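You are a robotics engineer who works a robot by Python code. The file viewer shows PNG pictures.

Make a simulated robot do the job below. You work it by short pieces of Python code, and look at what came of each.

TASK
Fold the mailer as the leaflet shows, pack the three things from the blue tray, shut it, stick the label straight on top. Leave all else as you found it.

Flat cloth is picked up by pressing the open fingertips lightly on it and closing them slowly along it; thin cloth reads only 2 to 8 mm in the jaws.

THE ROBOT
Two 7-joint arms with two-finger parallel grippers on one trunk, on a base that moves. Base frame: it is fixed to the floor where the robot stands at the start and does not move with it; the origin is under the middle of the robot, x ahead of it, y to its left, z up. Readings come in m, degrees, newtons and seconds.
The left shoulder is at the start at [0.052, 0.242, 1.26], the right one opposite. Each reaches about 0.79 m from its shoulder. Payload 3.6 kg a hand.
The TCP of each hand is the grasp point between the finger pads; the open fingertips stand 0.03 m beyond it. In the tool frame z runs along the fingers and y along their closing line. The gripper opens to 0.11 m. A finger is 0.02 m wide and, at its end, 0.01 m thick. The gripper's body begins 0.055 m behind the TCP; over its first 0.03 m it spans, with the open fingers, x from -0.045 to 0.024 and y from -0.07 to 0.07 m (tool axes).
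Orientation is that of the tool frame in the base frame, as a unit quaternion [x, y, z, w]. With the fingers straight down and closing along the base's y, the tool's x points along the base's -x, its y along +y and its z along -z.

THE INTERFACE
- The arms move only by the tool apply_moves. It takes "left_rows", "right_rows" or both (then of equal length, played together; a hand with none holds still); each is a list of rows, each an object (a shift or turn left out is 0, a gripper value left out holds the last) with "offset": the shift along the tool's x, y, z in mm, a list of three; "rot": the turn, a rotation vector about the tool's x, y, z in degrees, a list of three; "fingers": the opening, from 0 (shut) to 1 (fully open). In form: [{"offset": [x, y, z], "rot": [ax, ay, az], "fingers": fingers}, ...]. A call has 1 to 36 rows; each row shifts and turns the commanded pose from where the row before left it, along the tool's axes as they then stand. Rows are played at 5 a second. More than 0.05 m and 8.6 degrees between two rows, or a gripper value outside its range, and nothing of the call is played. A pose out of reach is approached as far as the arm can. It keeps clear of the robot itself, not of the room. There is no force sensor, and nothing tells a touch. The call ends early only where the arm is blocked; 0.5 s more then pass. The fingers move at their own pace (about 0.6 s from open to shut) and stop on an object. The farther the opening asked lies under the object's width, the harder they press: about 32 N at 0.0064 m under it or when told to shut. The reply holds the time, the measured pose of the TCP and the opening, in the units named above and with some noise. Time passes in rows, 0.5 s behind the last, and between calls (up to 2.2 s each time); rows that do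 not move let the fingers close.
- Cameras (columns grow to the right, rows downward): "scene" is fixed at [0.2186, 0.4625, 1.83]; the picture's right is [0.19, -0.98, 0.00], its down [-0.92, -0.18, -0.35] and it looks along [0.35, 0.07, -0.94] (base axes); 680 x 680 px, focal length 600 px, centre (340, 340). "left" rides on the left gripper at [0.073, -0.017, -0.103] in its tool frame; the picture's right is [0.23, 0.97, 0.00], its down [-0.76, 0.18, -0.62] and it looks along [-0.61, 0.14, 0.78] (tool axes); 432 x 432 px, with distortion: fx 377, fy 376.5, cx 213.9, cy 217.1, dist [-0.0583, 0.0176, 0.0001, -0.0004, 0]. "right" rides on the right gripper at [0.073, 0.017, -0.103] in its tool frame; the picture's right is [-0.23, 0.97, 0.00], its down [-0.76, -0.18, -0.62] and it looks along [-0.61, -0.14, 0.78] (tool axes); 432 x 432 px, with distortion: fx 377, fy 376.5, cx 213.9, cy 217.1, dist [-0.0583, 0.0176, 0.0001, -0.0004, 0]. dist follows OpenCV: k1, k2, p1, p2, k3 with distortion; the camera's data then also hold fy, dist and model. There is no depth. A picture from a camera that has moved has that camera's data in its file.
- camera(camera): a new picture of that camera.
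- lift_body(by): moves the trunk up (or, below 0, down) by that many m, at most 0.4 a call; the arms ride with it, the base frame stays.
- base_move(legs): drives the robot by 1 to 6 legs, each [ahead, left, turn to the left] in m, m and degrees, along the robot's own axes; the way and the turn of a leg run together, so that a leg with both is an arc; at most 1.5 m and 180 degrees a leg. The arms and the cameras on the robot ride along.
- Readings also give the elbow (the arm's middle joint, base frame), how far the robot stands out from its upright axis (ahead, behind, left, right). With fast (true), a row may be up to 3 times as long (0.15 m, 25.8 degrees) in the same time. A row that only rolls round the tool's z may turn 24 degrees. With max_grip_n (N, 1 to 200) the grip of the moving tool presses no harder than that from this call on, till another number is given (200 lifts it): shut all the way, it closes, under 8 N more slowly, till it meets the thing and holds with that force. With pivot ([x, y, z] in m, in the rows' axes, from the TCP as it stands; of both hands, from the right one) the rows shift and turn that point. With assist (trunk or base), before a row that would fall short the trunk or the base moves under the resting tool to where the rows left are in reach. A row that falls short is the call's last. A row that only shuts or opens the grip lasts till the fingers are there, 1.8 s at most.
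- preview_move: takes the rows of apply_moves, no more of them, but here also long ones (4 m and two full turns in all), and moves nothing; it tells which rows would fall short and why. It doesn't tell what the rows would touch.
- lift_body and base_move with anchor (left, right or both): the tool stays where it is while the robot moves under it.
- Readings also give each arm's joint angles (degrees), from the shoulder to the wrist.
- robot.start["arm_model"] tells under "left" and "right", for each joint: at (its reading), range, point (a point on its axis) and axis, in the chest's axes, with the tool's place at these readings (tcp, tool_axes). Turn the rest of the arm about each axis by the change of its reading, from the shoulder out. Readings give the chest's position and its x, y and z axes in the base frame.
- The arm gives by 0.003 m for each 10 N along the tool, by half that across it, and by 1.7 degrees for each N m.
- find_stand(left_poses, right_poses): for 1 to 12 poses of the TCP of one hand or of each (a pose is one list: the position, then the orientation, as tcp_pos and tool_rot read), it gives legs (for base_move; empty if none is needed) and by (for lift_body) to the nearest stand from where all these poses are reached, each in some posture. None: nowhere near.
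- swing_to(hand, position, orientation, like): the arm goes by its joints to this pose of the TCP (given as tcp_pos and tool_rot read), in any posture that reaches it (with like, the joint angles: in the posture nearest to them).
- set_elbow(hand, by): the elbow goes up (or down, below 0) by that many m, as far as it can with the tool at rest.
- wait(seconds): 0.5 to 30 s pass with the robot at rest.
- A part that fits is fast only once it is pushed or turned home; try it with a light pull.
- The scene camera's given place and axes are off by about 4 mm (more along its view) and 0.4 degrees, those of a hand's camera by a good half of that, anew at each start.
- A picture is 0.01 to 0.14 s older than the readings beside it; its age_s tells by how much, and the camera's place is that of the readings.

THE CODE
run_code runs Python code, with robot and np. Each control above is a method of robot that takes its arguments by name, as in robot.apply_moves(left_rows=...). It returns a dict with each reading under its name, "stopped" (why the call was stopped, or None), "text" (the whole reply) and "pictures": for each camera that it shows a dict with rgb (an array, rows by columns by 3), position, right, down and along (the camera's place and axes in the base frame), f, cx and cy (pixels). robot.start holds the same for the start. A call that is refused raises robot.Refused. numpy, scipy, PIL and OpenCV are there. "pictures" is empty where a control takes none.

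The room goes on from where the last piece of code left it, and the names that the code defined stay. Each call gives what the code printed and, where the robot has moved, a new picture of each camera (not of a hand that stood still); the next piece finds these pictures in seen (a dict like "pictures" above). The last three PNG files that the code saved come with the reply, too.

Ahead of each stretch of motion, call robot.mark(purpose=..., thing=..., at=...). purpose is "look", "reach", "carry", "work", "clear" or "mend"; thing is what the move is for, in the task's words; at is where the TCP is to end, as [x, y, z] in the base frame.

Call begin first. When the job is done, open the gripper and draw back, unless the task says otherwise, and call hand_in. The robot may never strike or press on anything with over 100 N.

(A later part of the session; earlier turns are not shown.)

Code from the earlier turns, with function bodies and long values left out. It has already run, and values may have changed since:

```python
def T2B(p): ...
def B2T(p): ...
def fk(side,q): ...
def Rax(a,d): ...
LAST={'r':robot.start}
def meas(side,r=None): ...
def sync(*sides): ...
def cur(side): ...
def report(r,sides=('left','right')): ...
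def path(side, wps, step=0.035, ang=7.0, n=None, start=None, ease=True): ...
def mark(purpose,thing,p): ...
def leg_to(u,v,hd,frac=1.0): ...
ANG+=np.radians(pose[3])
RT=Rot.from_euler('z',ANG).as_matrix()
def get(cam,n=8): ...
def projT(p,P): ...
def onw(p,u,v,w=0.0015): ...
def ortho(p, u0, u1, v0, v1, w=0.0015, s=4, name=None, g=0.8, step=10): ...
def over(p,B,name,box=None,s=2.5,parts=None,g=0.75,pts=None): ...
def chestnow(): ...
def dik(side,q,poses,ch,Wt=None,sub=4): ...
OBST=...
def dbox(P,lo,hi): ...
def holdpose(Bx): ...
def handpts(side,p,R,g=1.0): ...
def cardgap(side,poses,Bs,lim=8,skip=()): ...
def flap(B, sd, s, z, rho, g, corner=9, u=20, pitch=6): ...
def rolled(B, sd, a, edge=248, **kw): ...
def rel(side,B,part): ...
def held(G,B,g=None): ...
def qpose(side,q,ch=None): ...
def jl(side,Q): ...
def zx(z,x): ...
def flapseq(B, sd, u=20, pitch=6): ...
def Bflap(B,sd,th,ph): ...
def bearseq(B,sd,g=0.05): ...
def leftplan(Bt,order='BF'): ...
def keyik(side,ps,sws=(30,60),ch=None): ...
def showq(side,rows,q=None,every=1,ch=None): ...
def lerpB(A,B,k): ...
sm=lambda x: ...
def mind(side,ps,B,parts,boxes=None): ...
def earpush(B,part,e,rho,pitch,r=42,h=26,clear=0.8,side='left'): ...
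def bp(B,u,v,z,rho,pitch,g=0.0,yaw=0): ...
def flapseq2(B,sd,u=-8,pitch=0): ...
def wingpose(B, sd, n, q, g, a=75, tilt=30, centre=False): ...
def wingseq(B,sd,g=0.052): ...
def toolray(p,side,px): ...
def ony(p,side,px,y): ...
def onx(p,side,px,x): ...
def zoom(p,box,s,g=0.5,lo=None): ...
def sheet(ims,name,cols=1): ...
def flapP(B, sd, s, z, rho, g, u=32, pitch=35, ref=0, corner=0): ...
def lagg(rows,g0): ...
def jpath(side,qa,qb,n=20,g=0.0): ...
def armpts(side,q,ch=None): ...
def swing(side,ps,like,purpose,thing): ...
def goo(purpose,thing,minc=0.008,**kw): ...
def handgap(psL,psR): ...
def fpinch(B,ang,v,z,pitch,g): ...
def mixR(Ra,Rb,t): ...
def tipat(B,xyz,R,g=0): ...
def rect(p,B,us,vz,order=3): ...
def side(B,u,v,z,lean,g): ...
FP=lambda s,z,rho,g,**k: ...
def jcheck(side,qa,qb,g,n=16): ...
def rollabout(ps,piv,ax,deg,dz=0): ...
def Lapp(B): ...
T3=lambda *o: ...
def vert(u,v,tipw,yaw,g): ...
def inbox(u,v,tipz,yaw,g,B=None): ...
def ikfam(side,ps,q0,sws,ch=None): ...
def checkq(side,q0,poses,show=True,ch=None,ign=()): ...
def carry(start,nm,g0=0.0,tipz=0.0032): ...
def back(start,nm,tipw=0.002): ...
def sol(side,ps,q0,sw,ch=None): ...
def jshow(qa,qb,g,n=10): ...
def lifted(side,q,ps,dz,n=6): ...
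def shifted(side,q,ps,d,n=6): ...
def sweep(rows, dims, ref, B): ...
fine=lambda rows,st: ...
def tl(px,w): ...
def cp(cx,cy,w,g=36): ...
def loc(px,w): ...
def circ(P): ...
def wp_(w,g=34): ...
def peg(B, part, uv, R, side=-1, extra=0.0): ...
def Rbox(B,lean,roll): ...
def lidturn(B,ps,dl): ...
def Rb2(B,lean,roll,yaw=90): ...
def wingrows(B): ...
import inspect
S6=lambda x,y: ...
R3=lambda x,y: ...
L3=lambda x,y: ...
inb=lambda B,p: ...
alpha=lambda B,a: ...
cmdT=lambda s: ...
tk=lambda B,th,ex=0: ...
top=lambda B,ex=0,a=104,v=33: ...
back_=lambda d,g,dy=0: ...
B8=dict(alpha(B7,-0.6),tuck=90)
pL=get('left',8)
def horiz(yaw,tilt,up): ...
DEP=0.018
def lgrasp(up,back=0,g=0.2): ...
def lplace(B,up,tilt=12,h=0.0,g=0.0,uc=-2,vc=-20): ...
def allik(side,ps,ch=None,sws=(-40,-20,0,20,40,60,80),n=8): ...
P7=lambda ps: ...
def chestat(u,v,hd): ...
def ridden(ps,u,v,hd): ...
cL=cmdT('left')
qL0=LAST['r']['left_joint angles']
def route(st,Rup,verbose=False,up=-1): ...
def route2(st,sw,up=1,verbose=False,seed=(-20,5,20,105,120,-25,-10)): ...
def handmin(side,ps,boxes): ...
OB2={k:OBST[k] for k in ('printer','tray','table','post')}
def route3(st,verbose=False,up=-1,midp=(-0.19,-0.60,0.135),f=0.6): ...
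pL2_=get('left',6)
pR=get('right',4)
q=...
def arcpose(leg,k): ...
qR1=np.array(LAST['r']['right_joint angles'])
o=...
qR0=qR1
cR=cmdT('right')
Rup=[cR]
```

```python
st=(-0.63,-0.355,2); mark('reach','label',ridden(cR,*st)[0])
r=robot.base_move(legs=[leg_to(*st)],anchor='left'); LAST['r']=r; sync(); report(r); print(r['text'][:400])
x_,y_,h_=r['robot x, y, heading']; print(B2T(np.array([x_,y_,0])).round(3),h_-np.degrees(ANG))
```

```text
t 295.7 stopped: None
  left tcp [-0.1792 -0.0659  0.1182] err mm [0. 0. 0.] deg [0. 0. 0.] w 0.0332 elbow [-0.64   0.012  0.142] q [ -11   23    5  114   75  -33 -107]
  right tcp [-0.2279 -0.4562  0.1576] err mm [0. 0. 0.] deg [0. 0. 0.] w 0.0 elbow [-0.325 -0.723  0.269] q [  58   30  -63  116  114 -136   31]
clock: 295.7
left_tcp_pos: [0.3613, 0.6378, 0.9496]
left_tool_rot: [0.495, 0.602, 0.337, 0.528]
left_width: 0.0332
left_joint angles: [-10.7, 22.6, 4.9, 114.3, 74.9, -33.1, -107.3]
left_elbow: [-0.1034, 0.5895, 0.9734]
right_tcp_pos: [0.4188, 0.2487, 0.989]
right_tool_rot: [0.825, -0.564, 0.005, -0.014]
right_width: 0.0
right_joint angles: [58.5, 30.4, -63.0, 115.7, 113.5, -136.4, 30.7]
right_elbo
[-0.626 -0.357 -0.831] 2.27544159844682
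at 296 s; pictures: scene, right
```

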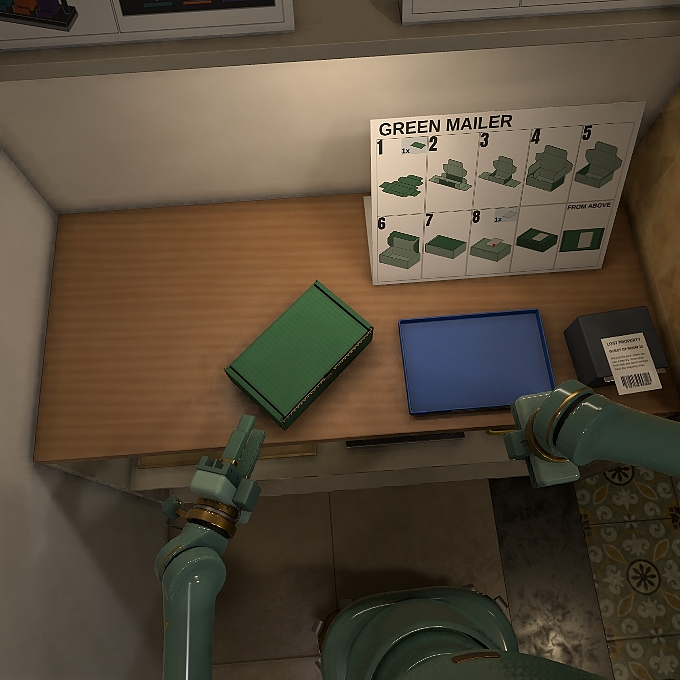

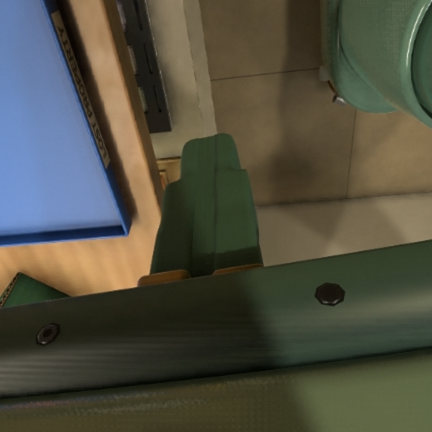

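```python
pS=get('scene',12); pSbox=pS; pL=get('left',6)
ortho(pS,-160,120,-290,-10,w=0.068,s=3.6,name='a.png',g=0.6,step=20)
ortho(pS,-165,-25,-750,-610,w=0.074,s=7,name='b.png',g=0.8,step=10)
sheet([zoom(pL2_,(100,0,250,150),4,0.45),zoom(pL,(100,0,250,150),4,0.45)],'c.png',2)
```

```text
at 296 s; pictures: a.png, b.png, c.png
```

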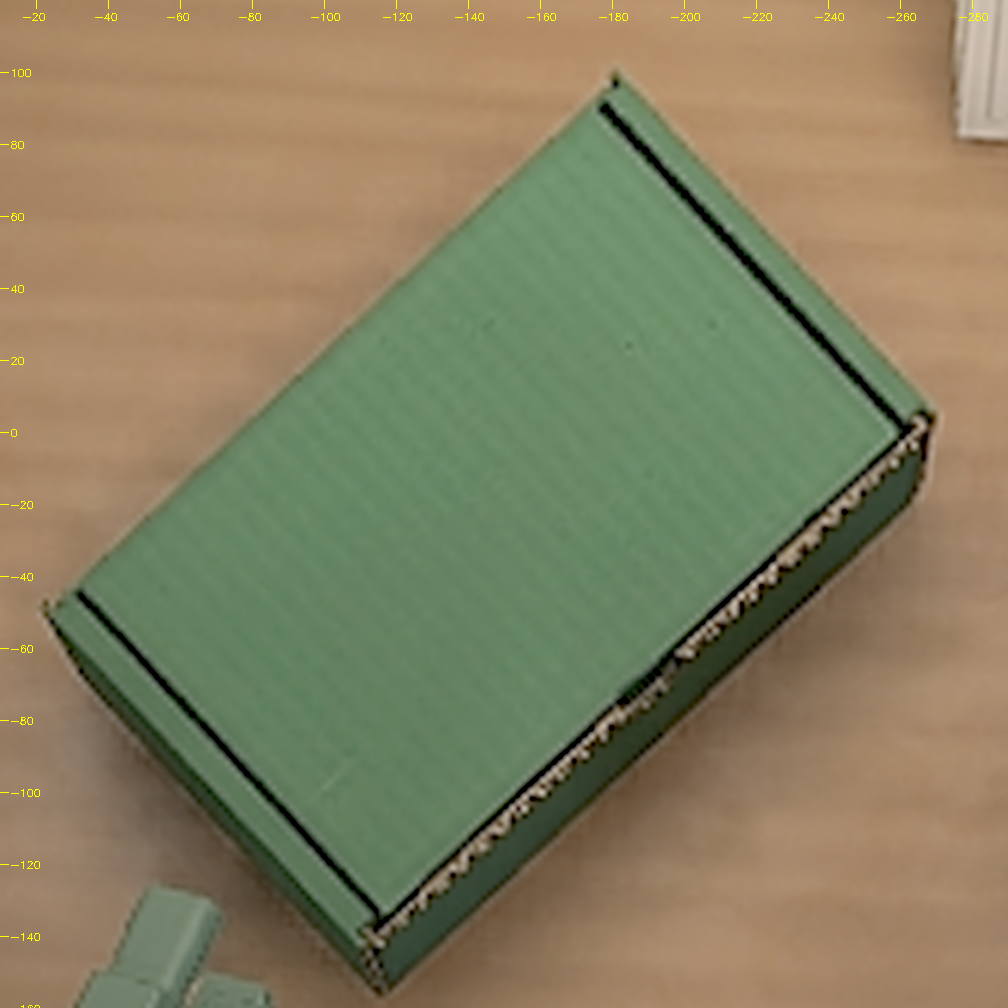

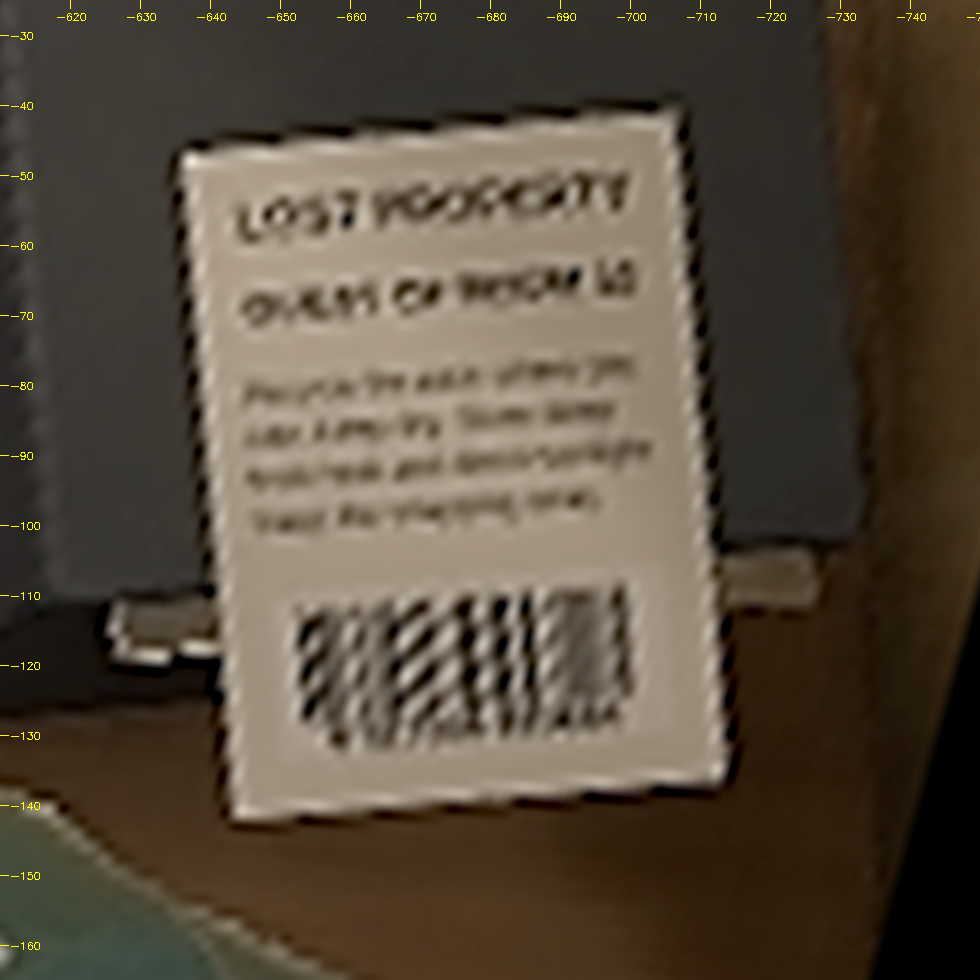

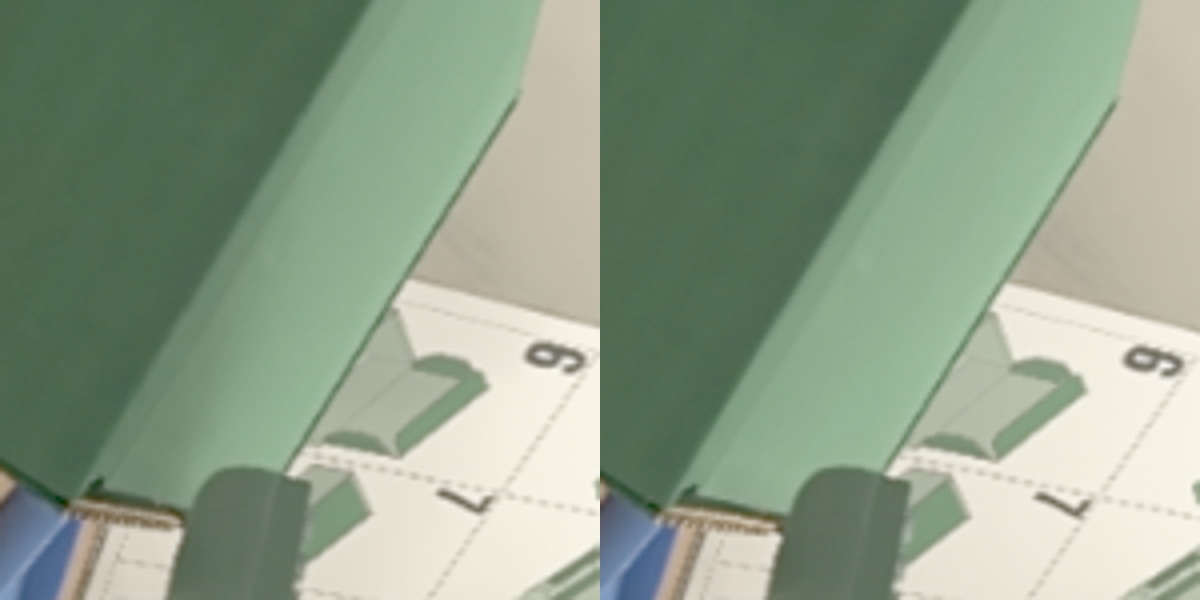

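```python
B9=dict(alpha(dict(B8,u=-21.9,v=-146.5,yaw=43.0,back=90.0,front=88.0,rol=0,pit=0,w=-1.2),-0.5),tuck=90,wingL=92,wingR=92)
LF=np.array([-0.1394,-0.6786,0.074]); LL=0.096
def lgrasp(up,back=0,g=0.2): R=horiz(4.5,0,up); return (LF+(DEP-0.03-back)*R[:,2],R,g)
s0=cmdT('right'); pre=lgrasp(-1,0.065,0.25); mid=(np.array([-0.22,-0.56,0.12]),mixR(s0[1],pre[1],0.7),0.15)
A_=path('right',[mid,(pre[0]+[0,0,0.004],pre[1],0.25),lgrasp(-1,0.04,0.25)],start=s0,step=0.04,ang=7.5)
print([handmin('right',p,OB2) for p in A_[::2]]); showq('right',A_,every=2)
r=goo('reach','label',right=A_)
pR=get('right',6); pS=get('scene',4)
LC4=np.array([[-0.0463,-0.6359,0.074],[-0.0404,-0.7067,0.074],[-0.1366,-0.7141,0.074],[-0.1423,-0.6431,0.074]])
over(pR,None,'a.png',(0,0,432,300),2.5,g=0.7,pts=LC4)
```

```text
[(0.13, 'f-', 'tray'), (0.125, 'f-', 'tray'), (0.119, 'f-', 'tray'), (0.097, 'f-', 'printer'), (0.069, 'f+', 'printer'), (0.05, 'f+', 'printer'), (0.043, 'f+', 'printer'), (0.016, 'f+', 'printer')]
0 [-0.228 -0.456  0.157] [  58.   31.  -63.  117.  111. -136.   31.] sw 60 E [-0.33 -0.72  0.27]
2 [-0.226 -0.465  0.154] [  50.   33.  -60.  126.   93. -135.   28.] sw 57 E [-0.36 -0.73  0.24]
4 [-0.224 -0.485  0.147] [  41.   38.  -58.  134.   67. -124.   19.] sw 56 E [-0.4  -0.76  0.22]
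6 [-0.223 -0.513  0.137] [  34.   47.  -62.  138.   38. -105.   12.] sw 61 E [-0.44 -0.8   0.23]
8 [-0.221 -0.547  0.125] [ 27.  56. -67. 137.   8. -87.  15.] sw 71 E [-0.47 -0.83  0.25]
10 [-0.219 -0.603  0.107] [ 20.  65. -70. 129. -24. -73.  31.] sw 90 E [-0.51 -0.86  0.28]
12 [-0.217 -0.679  0.083] [ 14.  68. -70. 113. -54. -72.  61.] sw 113 E [-0.53 -0.87  0.29]
14 [-0.191 -0.683  0.074] [ 16.  64. -70. 105. -58. -71.  65.] sw 108 E [-0.52 -0.86  0.27]
right {} q min [  14   31  -70  105  -58 -136   12] max [ 58  68 -58 138 111 -70  66] end elbow [-0.52 -0.86  0.27]
15 rows: every row is in reach
t 299.6 stopped: None
  left tcp [-0.1791 -0.066   0.1182] err mm [ 0.1 -0.1  0. ] deg [-0.1  0.1 -0. ] w 0.0332 elbow [-0.64   0.012  0.142] q [ -11   23    5  114   75  -33 -107]
  right tcp [-0.1899 -0.6838  0.0731] err mm [ 1.3 -1.1 -0.9] deg [ 0.2 -0.2  0.3] w 0.0332 elbow [-0.517 -0.86   0.27 ] q [ 15  64 -68 104 -60 -70  66]
at 300 s; pictures: scene, right, a.png
```

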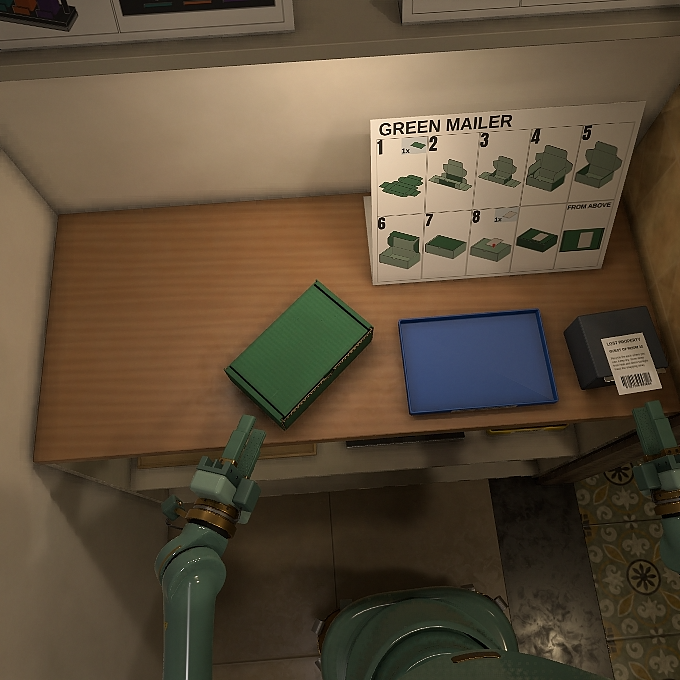

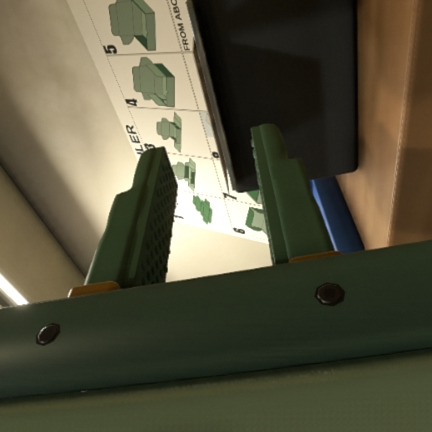

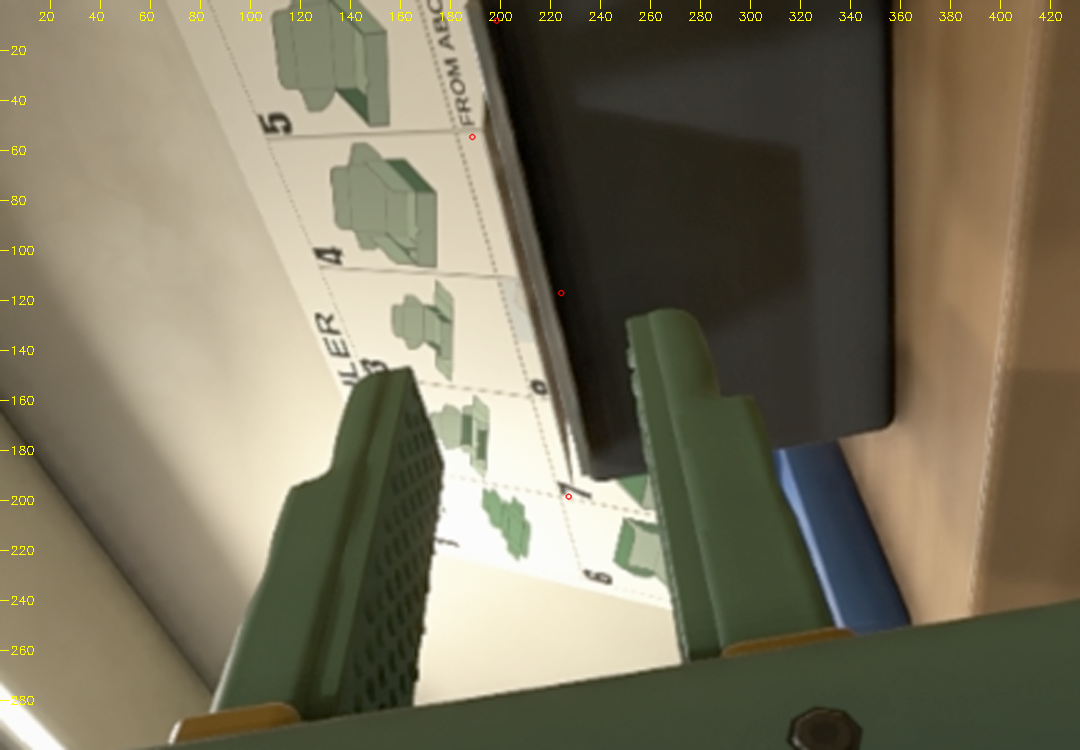

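```python
over(pR,None,'a.png',(170,0,270,110),9,g=0.7,pts=LC4); over(pR,None,'b.png',(170,100,270,210),9,g=0.7,pts=LC4)
print(projT(pR,LC4), B2T(pR['position'])); print(robot.camera(camera='right').get('right_width'))
```

```text
[[224.3042 117.0142]
 [198.4866   8.0869]
 [188.7482  54.6055]
 [227.2657 198.4602]] [-0.2856 -0.7645  0.0537]
None
at 300 s; pictures: a.png, b.png
```

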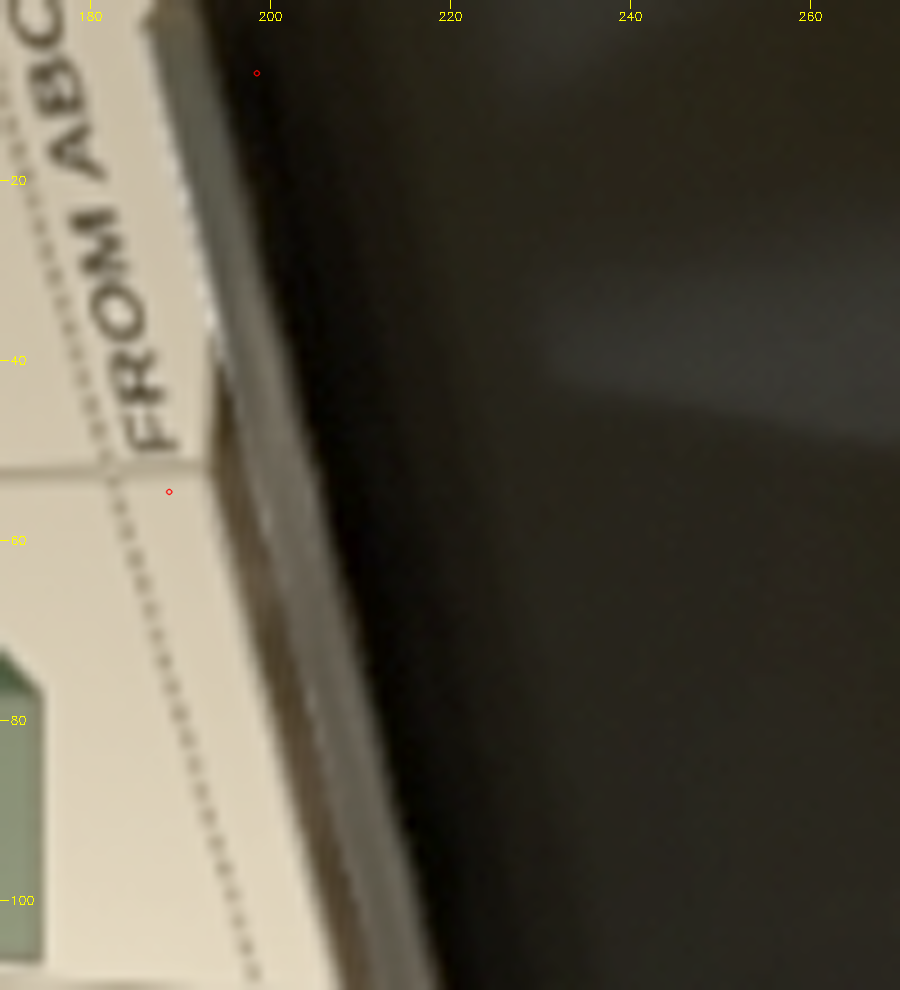

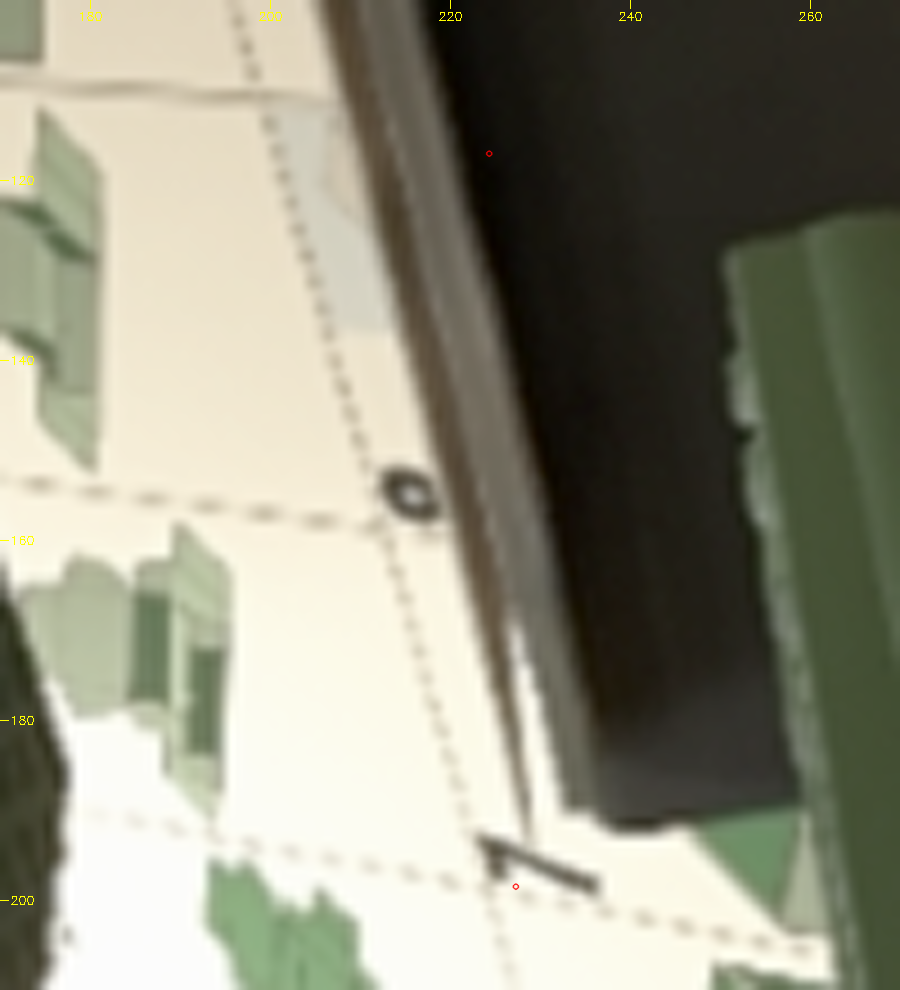

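```python
sFR=projT(pSbox,LC4[2:3])[0]; sFL=projT(pSbox,LC4[3:4])[0]
try:
    print(T3((pSbox,*sFR),(pR,192.6,51.5)),T3((pSbox,*sFL),(pR,228.8,194.0)))
except Exception as e:
    print(e)
print(cur('right')[0],cmdT('right')[0])
```

```text
(array([-0.1363, -0.7149,  0.0723]), array([0.0001, 0.0001])) (array([-0.1416, -0.6444,  0.0725]), array([0.0006, 0.0006]))
[-0.1912 -0.6827  0.074 ] [-0.1912 -0.6827  0.074 ]
at 300 s; pictures: none, as the robot has not moved
```

```python
LF=np.array([-0.1395,-0.6792,0.0731]); DEP=0.017
G_=[lgrasp(-1,0.030,0.22),lgrasp(-1,0.016,0.18),lgrasp(-1,0.005,0.14),lgrasp(-1,0.0,0.10),lgrasp(-1,0,0.0),lgrasp(-1,0,0.0)]
r=goo('reach','label',right=G_,minc=0.0)
pR=get('right',4); pS=get('scene',6)
over(pR,None,'a.png',(100,0,330,270),4,g=0.7); ortho(pS,-185,-25,-750,-610,w=0.0725,s=6,name='b.png',g=0.8,step=10)
```

```text
right {'post': (0.052, 5, 40), 'table': (0.045, 3, 18)} q min [ 16  60 -68 100 -59 -69  63] max [ 20  63 -68 104 -59 -65  64] end elbow [-0.5  -0.85  0.26]
6 rows: every row is in reach
t 301.5 stopped: None
  left tcp [-0.1793 -0.066   0.1182] err mm [-0.1 -0.1  0. ] deg [ 0.   0.1 -0.1] w 0.0332 elbow [-0.64   0.012  0.142] q [ -11   23    5  114   75  -33 -107]
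  right tcp [-0.1496 -0.6806  0.0747] err mm [ 2.8 -0.4  1.6] deg [-0.1 -0.1  0.5] w 0.0001 elbow [-0.501 -0.85   0.259] q [ 20  60 -67 100 -60 -64  63]
at 302 s; pictures: scene, right, a.png, b.png
```

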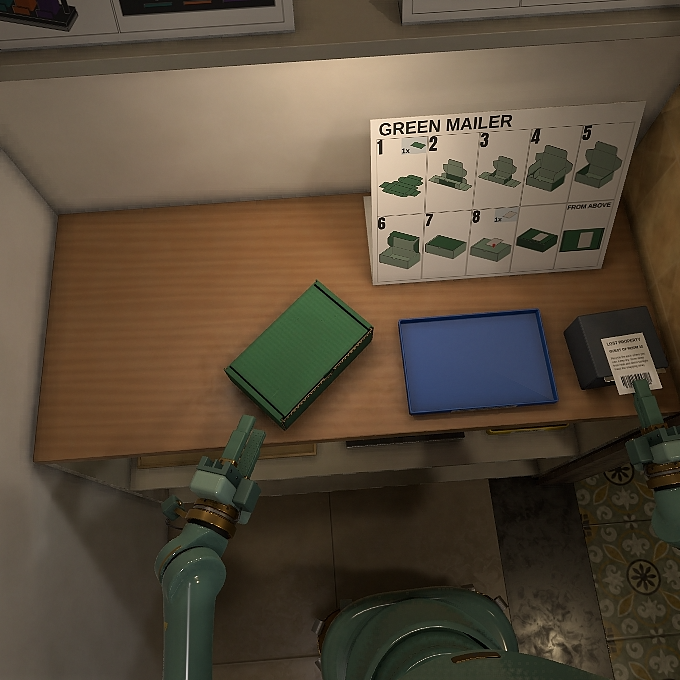

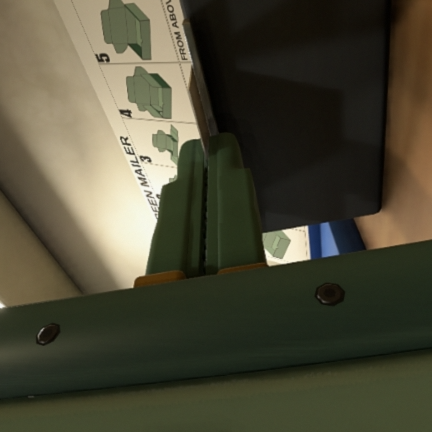

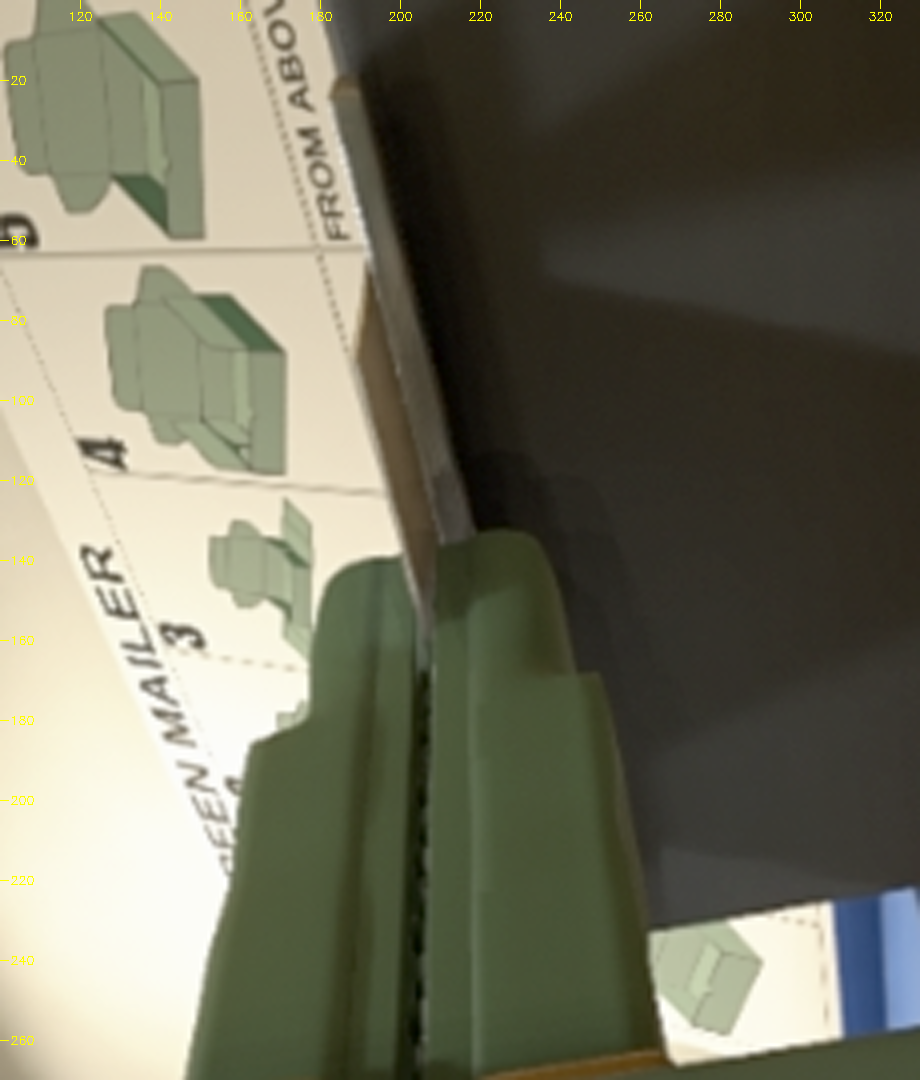

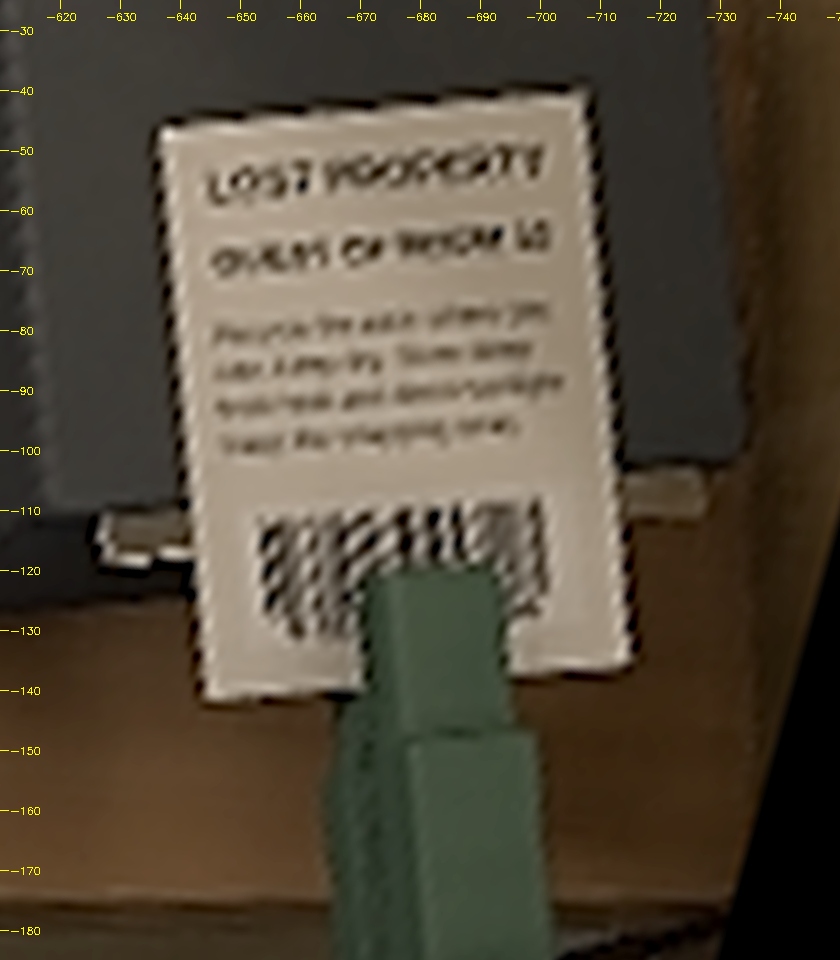

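```python
g=cmdT('right'); zz=g[1][:,2]
U_=[(g[0]+[0,0,h]-b*zz+[0,dv,0],g[1],0) for h,b,dv in ((0.002,0.001,0),(0.006,0.003,0),(0.012,0.007,0),(0.020,0.013,0.001),(0.028,0.019,0.004))]
r=goo('carry','label',right=U_,minc=0.0)
pR=get('right',4); pS=get('scene',6)
over(pR,None,'a.png',(100,0,330,270),4,g=0.7); ortho(pS,-200,-25,-750,-610,w=0.101,s=5.5,name='b.png',g=0.8,step=10)
```

```text
right {'post': (0.053, 0, 40), 'table': (0.047, 0, 18)} q min [ 18  61 -67 100 -59 -67  59] max [ 20  65 -66 109 -55 -64  63] end elbow [-0.51 -0.87  0.28]
5 rows: every row is in reach
t 303.0 stopped: None
  left tcp [-0.179  -0.066   0.1181] err mm [ 0.2 -0.1 -0.1] deg [ 0.1  0.1 -0. ] w 0.0332 elbow [-0.64   0.012  0.142] q [ -11   23    5  114   75  -33 -107]
  right tcp [-0.1714 -0.6796  0.0999] err mm [-0.  -1.8 -1.2] deg [-0.1  0.3  0.4] w 0.0001 elbow [-0.51  -0.865  0.281] q [ 17  65 -66 108 -56 -66  60]
at 303 s; pictures: scene, right, a.png, b.png
```

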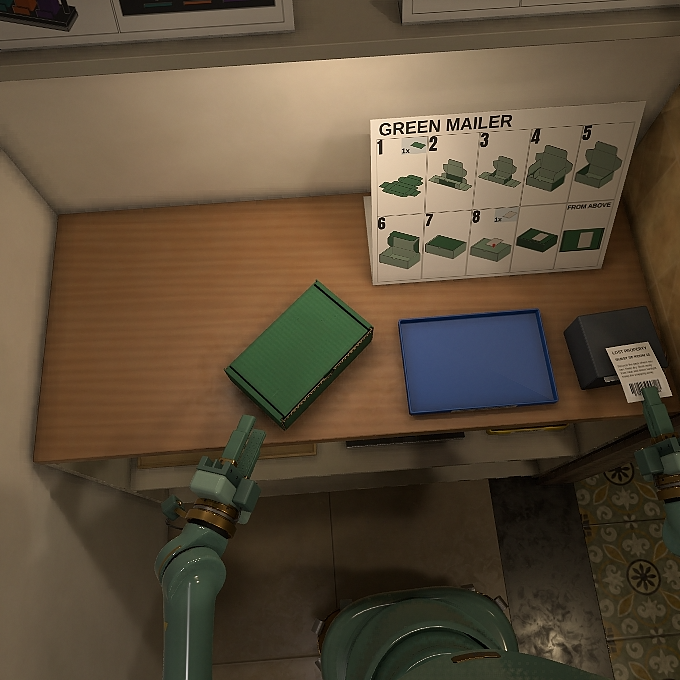

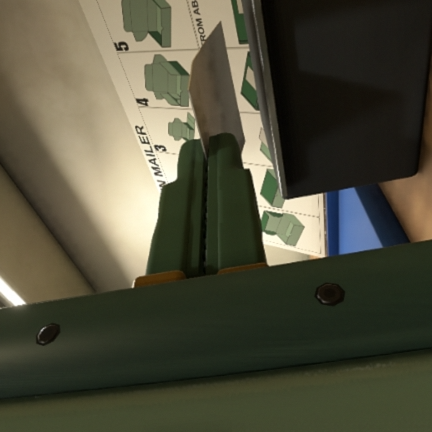

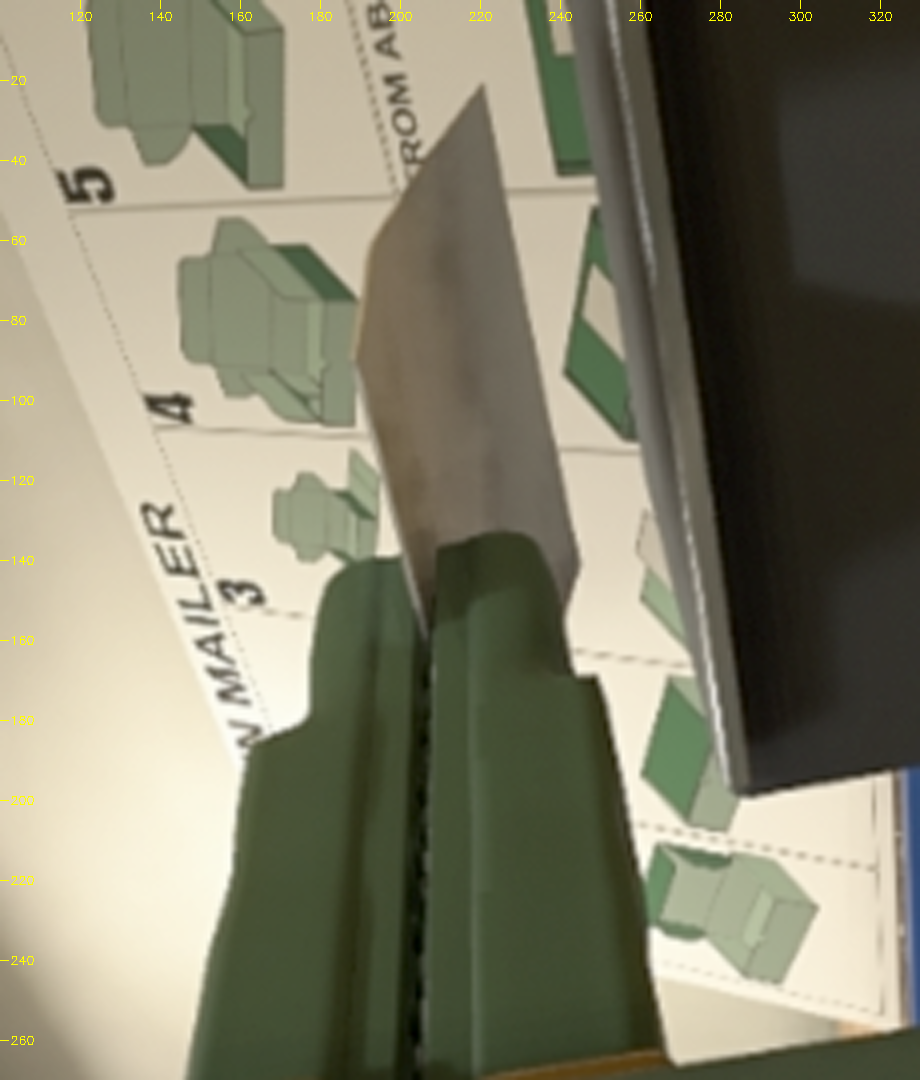

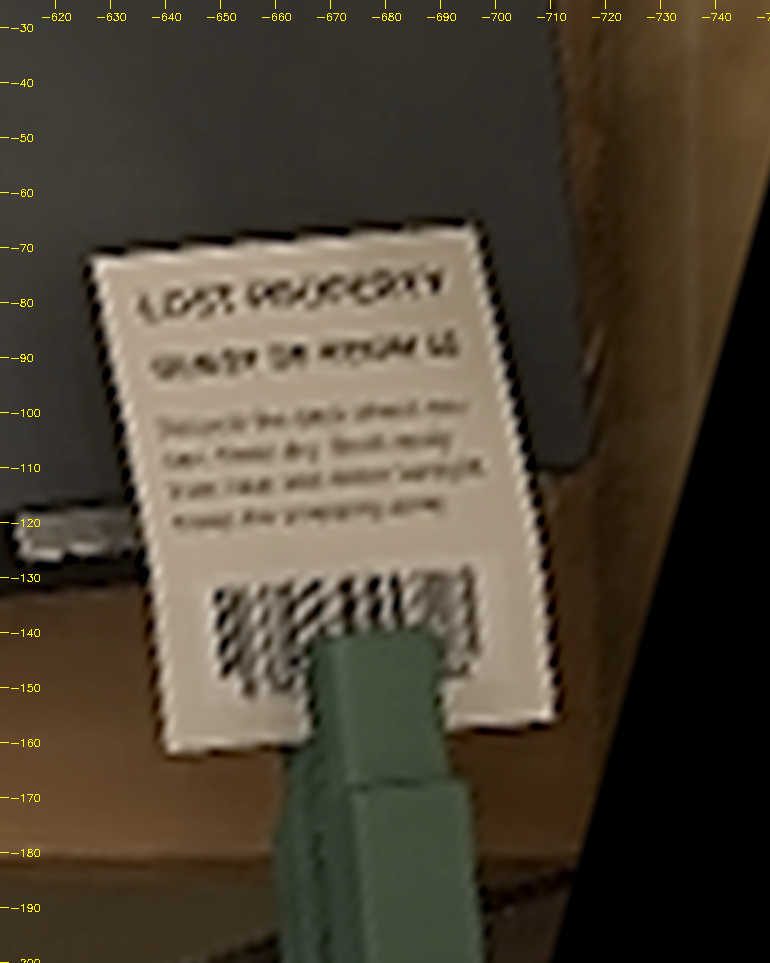

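```python
o2=lambda x,y:projT(pS,np.array([[(-25-y/5.5)/1000,(-610-x/5.5)/1000,0.101]]))[0]
pm,Rm=meas('right'); pm=B2T(pm); Rm=RT.T@Rm
for nm,s_,r_ in (('RR',(476,222),(220.8,21)),('RL',(89,257),(245,141)),('FR',(556,719),(189,89.5))):
    X,e=T3((pS,*o2(*s_)),(pR,*r_)); print(nm,X,e,((X-pm)@Rm*1000).round(1))
X=onw(pS,*o2(167,753),w=0.100); print('FL',((X-pm)@Rm*1000).round(1))
X=onw(pS,*o2(556,719),w=0.100); print('FR',((X-pm)@Rm*1000).round(1))
```

```text
RR [-0.0611 -0.7037  0.0876] [0.0003 0.0003] [ 33.5  11.8 107.9]
RL [-0.0669 -0.6335  0.0872] [0.0007 0.0007] [-37.   12.  108.2]
FR [-0.1553 -0.7123  0.0989] [0. 0.] [34.   1.  13.3]
FL [-37.7  -0.3  13. ]
FR [33.3 -0.1 13.1]
at 303 s; pictures: none, as the robot has not moved
```

```python
BY=43.0; BC0=np.array([-0.0219,-0.1465]); WL=0.0683
def onlid(u,v,h): return np.r_[BC0+Rax('z',BY)[:2,:2]@np.array([u,v])/1000,WL+h/1000]
def rlab(un,h,tilt=15,g=0.0,vc=-20,dy=0.0):
    R=horiz(BY+dy,tilt,-1); return (onlid(un,vc,h)-R@np.array([-1.8,0,13.1])/1000,R,g)
def ltip(u,v,h,lean=27,yaw=-18,g=0.0):
    R=horiz(yaw,90-lean,1); return (onlid(u,v,h)-R@np.array([0,-0.008,0.0295]),R,g)
g=cmdT('right'); cL=cmdT('left'); hov=rlab(-43,46)
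C_=path('right',[(np.array([-0.185,-0.60,0.125]),mixR(g[1],hov[1],0.15),0),(np.array([-0.16,-0.42,0.14]),mixR(g[1],hov[1],0.6),0),rlab(-70,56),hov],start=g,step=0.04)
Ls=ltip(5,85,45,lean=40,yaw=-20)
CL_=path('left',[(cL[0]+[0.01,0.01,0.035],mixR(cL[1],Ls[1],0.3),0.2),Ls],start=cL,n=len(C_)-4); CL_=[cL]*4+CL_
showq('right',C_,every=3); showq('left',CL_,every=4)
cardgap('left',CL_,B9,lim=25); cardgap('right',C_,B9,lim=25); print([handgap(a,b)[0] for a,b in zip(CL_,C_)][-4:])
far=[(p[0]+p[1]@np.array([-0.0018,0.012,0.108])).round(3).tolist() for p in C_]; print(far)
def campic(side,ps):
    p0=get(side,1); pm,Rm=meas(side); D=RT@ps[1]@Rm.T; q=dict(p0); q['position']=T2B(ps[0])+D@(p0['position']-pm)
    for k in ('right','down','along'): q[k]=D@p0[k]
    return q
LAB=np.array([onlid(46,15,10),onlid(46,-55,10),onlid(-43,-55,46),onlid(-43,15,46)])
print(projT(campic('left',Ls),LAB).round())
fin=rlab(-47.3,18.4); cardgap('right',[fin],B9,lim=10); print(handgap(ltip(30,-20,0),fin)); showq('left',path('left',[ltip(30,-20,0)],start=Ls),q=dik('left',LAST['r']['left_joint angles'],CL_,chestnow())[-1][0],every=9)
```

```text
0 [-0.175 -0.663  0.107] [ 18.  65. -66. 111. -54. -67.  56.] sw 101 E [-0.51 -0.86  0.28]
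3 [-0.183 -0.559  0.13 ] [ 23.  58. -70. 121. -45. -62.  35.] sw 84 E [-0.49 -0.84  0.25]
6 [-0.165 -0.445  0.14 ] [ 34.  45. -75. 119. -31. -56.  15.] sw 68 E [-0.44 -0.79  0.22]
9 [-0.133 -0.335  0.138] [ 45.  29. -80. 106. -18. -51.   5.] sw 63 E [-0.37 -0.71  0.21]
12 [-0.078 -0.233  0.13 ] [ 57.  11. -84.  81. -13. -36.   0.] sw 66 E [-0.32 -0.62  0.23]
14 [-0.048 -0.2    0.118] [ 58.   3. -84.  65. -18. -27.   1.] sw 66 E [-0.32 -0.57  0.24]
0 [-0.179 -0.066  0.118] [ -11.   22.    5.  114.   75.  -33. -107.] sw 34 E [-0.64  0.01  0.14]
4 [-0.179 -0.064  0.125] [ -10.   23.    6.  116.   72.  -37. -102.] sw 34 E [-0.64  0.01  0.14]
8 [-0.16  -0.056  0.153] [  0.  29.   4. 120.  63. -63. -76.] sw 35 E [-0.58  0.04  0.15]
12 [-0.11  -0.068  0.147] [ 20.  31. -10. 110.  64. -85. -65.] sw 35 E [-0.49  0.05  0.17]
14 [-0.088 -0.077  0.141] [ 27.  29. -14. 104.  63. -91. -64.] sw 34 E [-0.46  0.04  0.18]
[155, 120, 94, 85]
[[-0.068, -0.651, 0.094], [-0.076, -0.617, 0.103], [-0.08, -0.575, 0.109], [-0.08, -0.532, 0.111], [-0.078, -0.487, 0.113], [-0.075, -0.443, 0.113], [-0.071, -0.399, 0.113], [-0.066, -0.358, 0.111], [-0.058, -0.317, 0.108], [-0.048, -0.276, 0.105], [-0.034, -0.236, 0.101], [-0.019, -0.199, 0.097], [-0.003, -0.164, 0.091], [0.014, -0.139, 0.084], [0.025, -0.13, 0.078]]
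[[271.  91.]
 [313. 128.]
 [277. 255.]
 [226. 252.]]
   right ('F+', 'front') [(0, 9.9)]
   right ('f+', 'lid') [(0, 9.2)]
   right ('F+', 'lid') [(0, 9.3)]
   right ('F+', 'tuck') [(0, 9.3)]
(40, ('F-', 'f-'))
0 [-0.077 -0.084  0.136] [ 29.  27. -16. 101.  63. -92. -63.] sw 33 E [-0.45  0.03  0.18]
4 [ 0.008 -0.139  0.098] [ 50.  12. -26.  66.  55. -91. -65.] sw 28 E [-0.35 -0.05  0.23]
at 303 s; pictures: none, as the robot has not moved
```

```python
r=goo('carry','label',left=CL_,right=C_)
pR=get('right',6); pS=get('scene',10); pL=get('left',6)
pm,Rm=meas('right'); pm=B2T(pm); Rm=RT.T@Rm
LT=np.array([[33.5,11.8,108],[-37,12,108.2],[-37.5,0,13.1],[33.6,0,13.1]])/1000@Rm.T+pm
TG=np.array([onlid(46,15.5,0),onlid(46,-55.5,0),onlid(-50,-55.5,0),onlid(-50,15.5,0)])
over(pS,None,'a.png',(210,270,390,440),6,g=0.6,pts=np.vstack([LT,TG])); over(pR,None,'b.png',(100,0,330,270),4,g=0.6,pts=np.vstack([LT,TG])); over(pL,None,'c.png',(130,30,400,290),4,g=0.7,pts=np.vstack([LT,TG]))
```

```text
left {} q min [ -11   22  -14  104   63  -91 -107] max [ 27  32   7 121  75 -33 -64] end elbow [-0.46  0.04  0.18]
right {'tray': (0.052, 14, 18)} q min [ 18   3 -85  65 -54 -67   0] max [ 58  65 -66 121 -13 -27  56] end elbow [-0.32 -0.57  0.24]
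15 rows: every row is in reach
t 306.6 stopped: None
  left tcp [-0.0878 -0.0754  0.1414] err mm [0.5 1.1 0.3] deg [ 0.2  0.1 -0. ] w 0.0 elbow [-0.461  0.039  0.183] q [ 27  30 -15 104  64 -90 -63]
  right tcp [-0.0486 -0.2011  0.1191] err mm [-0.9 -0.7  1.4] deg [ 0.2 -0.1  0.2] w 0.0001 elbow [-0.316 -0.572  0.24 ] q [ 58   3 -83  66 -18 -26   0]
at 307 s; pictures: scene, right, left, a.png, b.png, c.png
```

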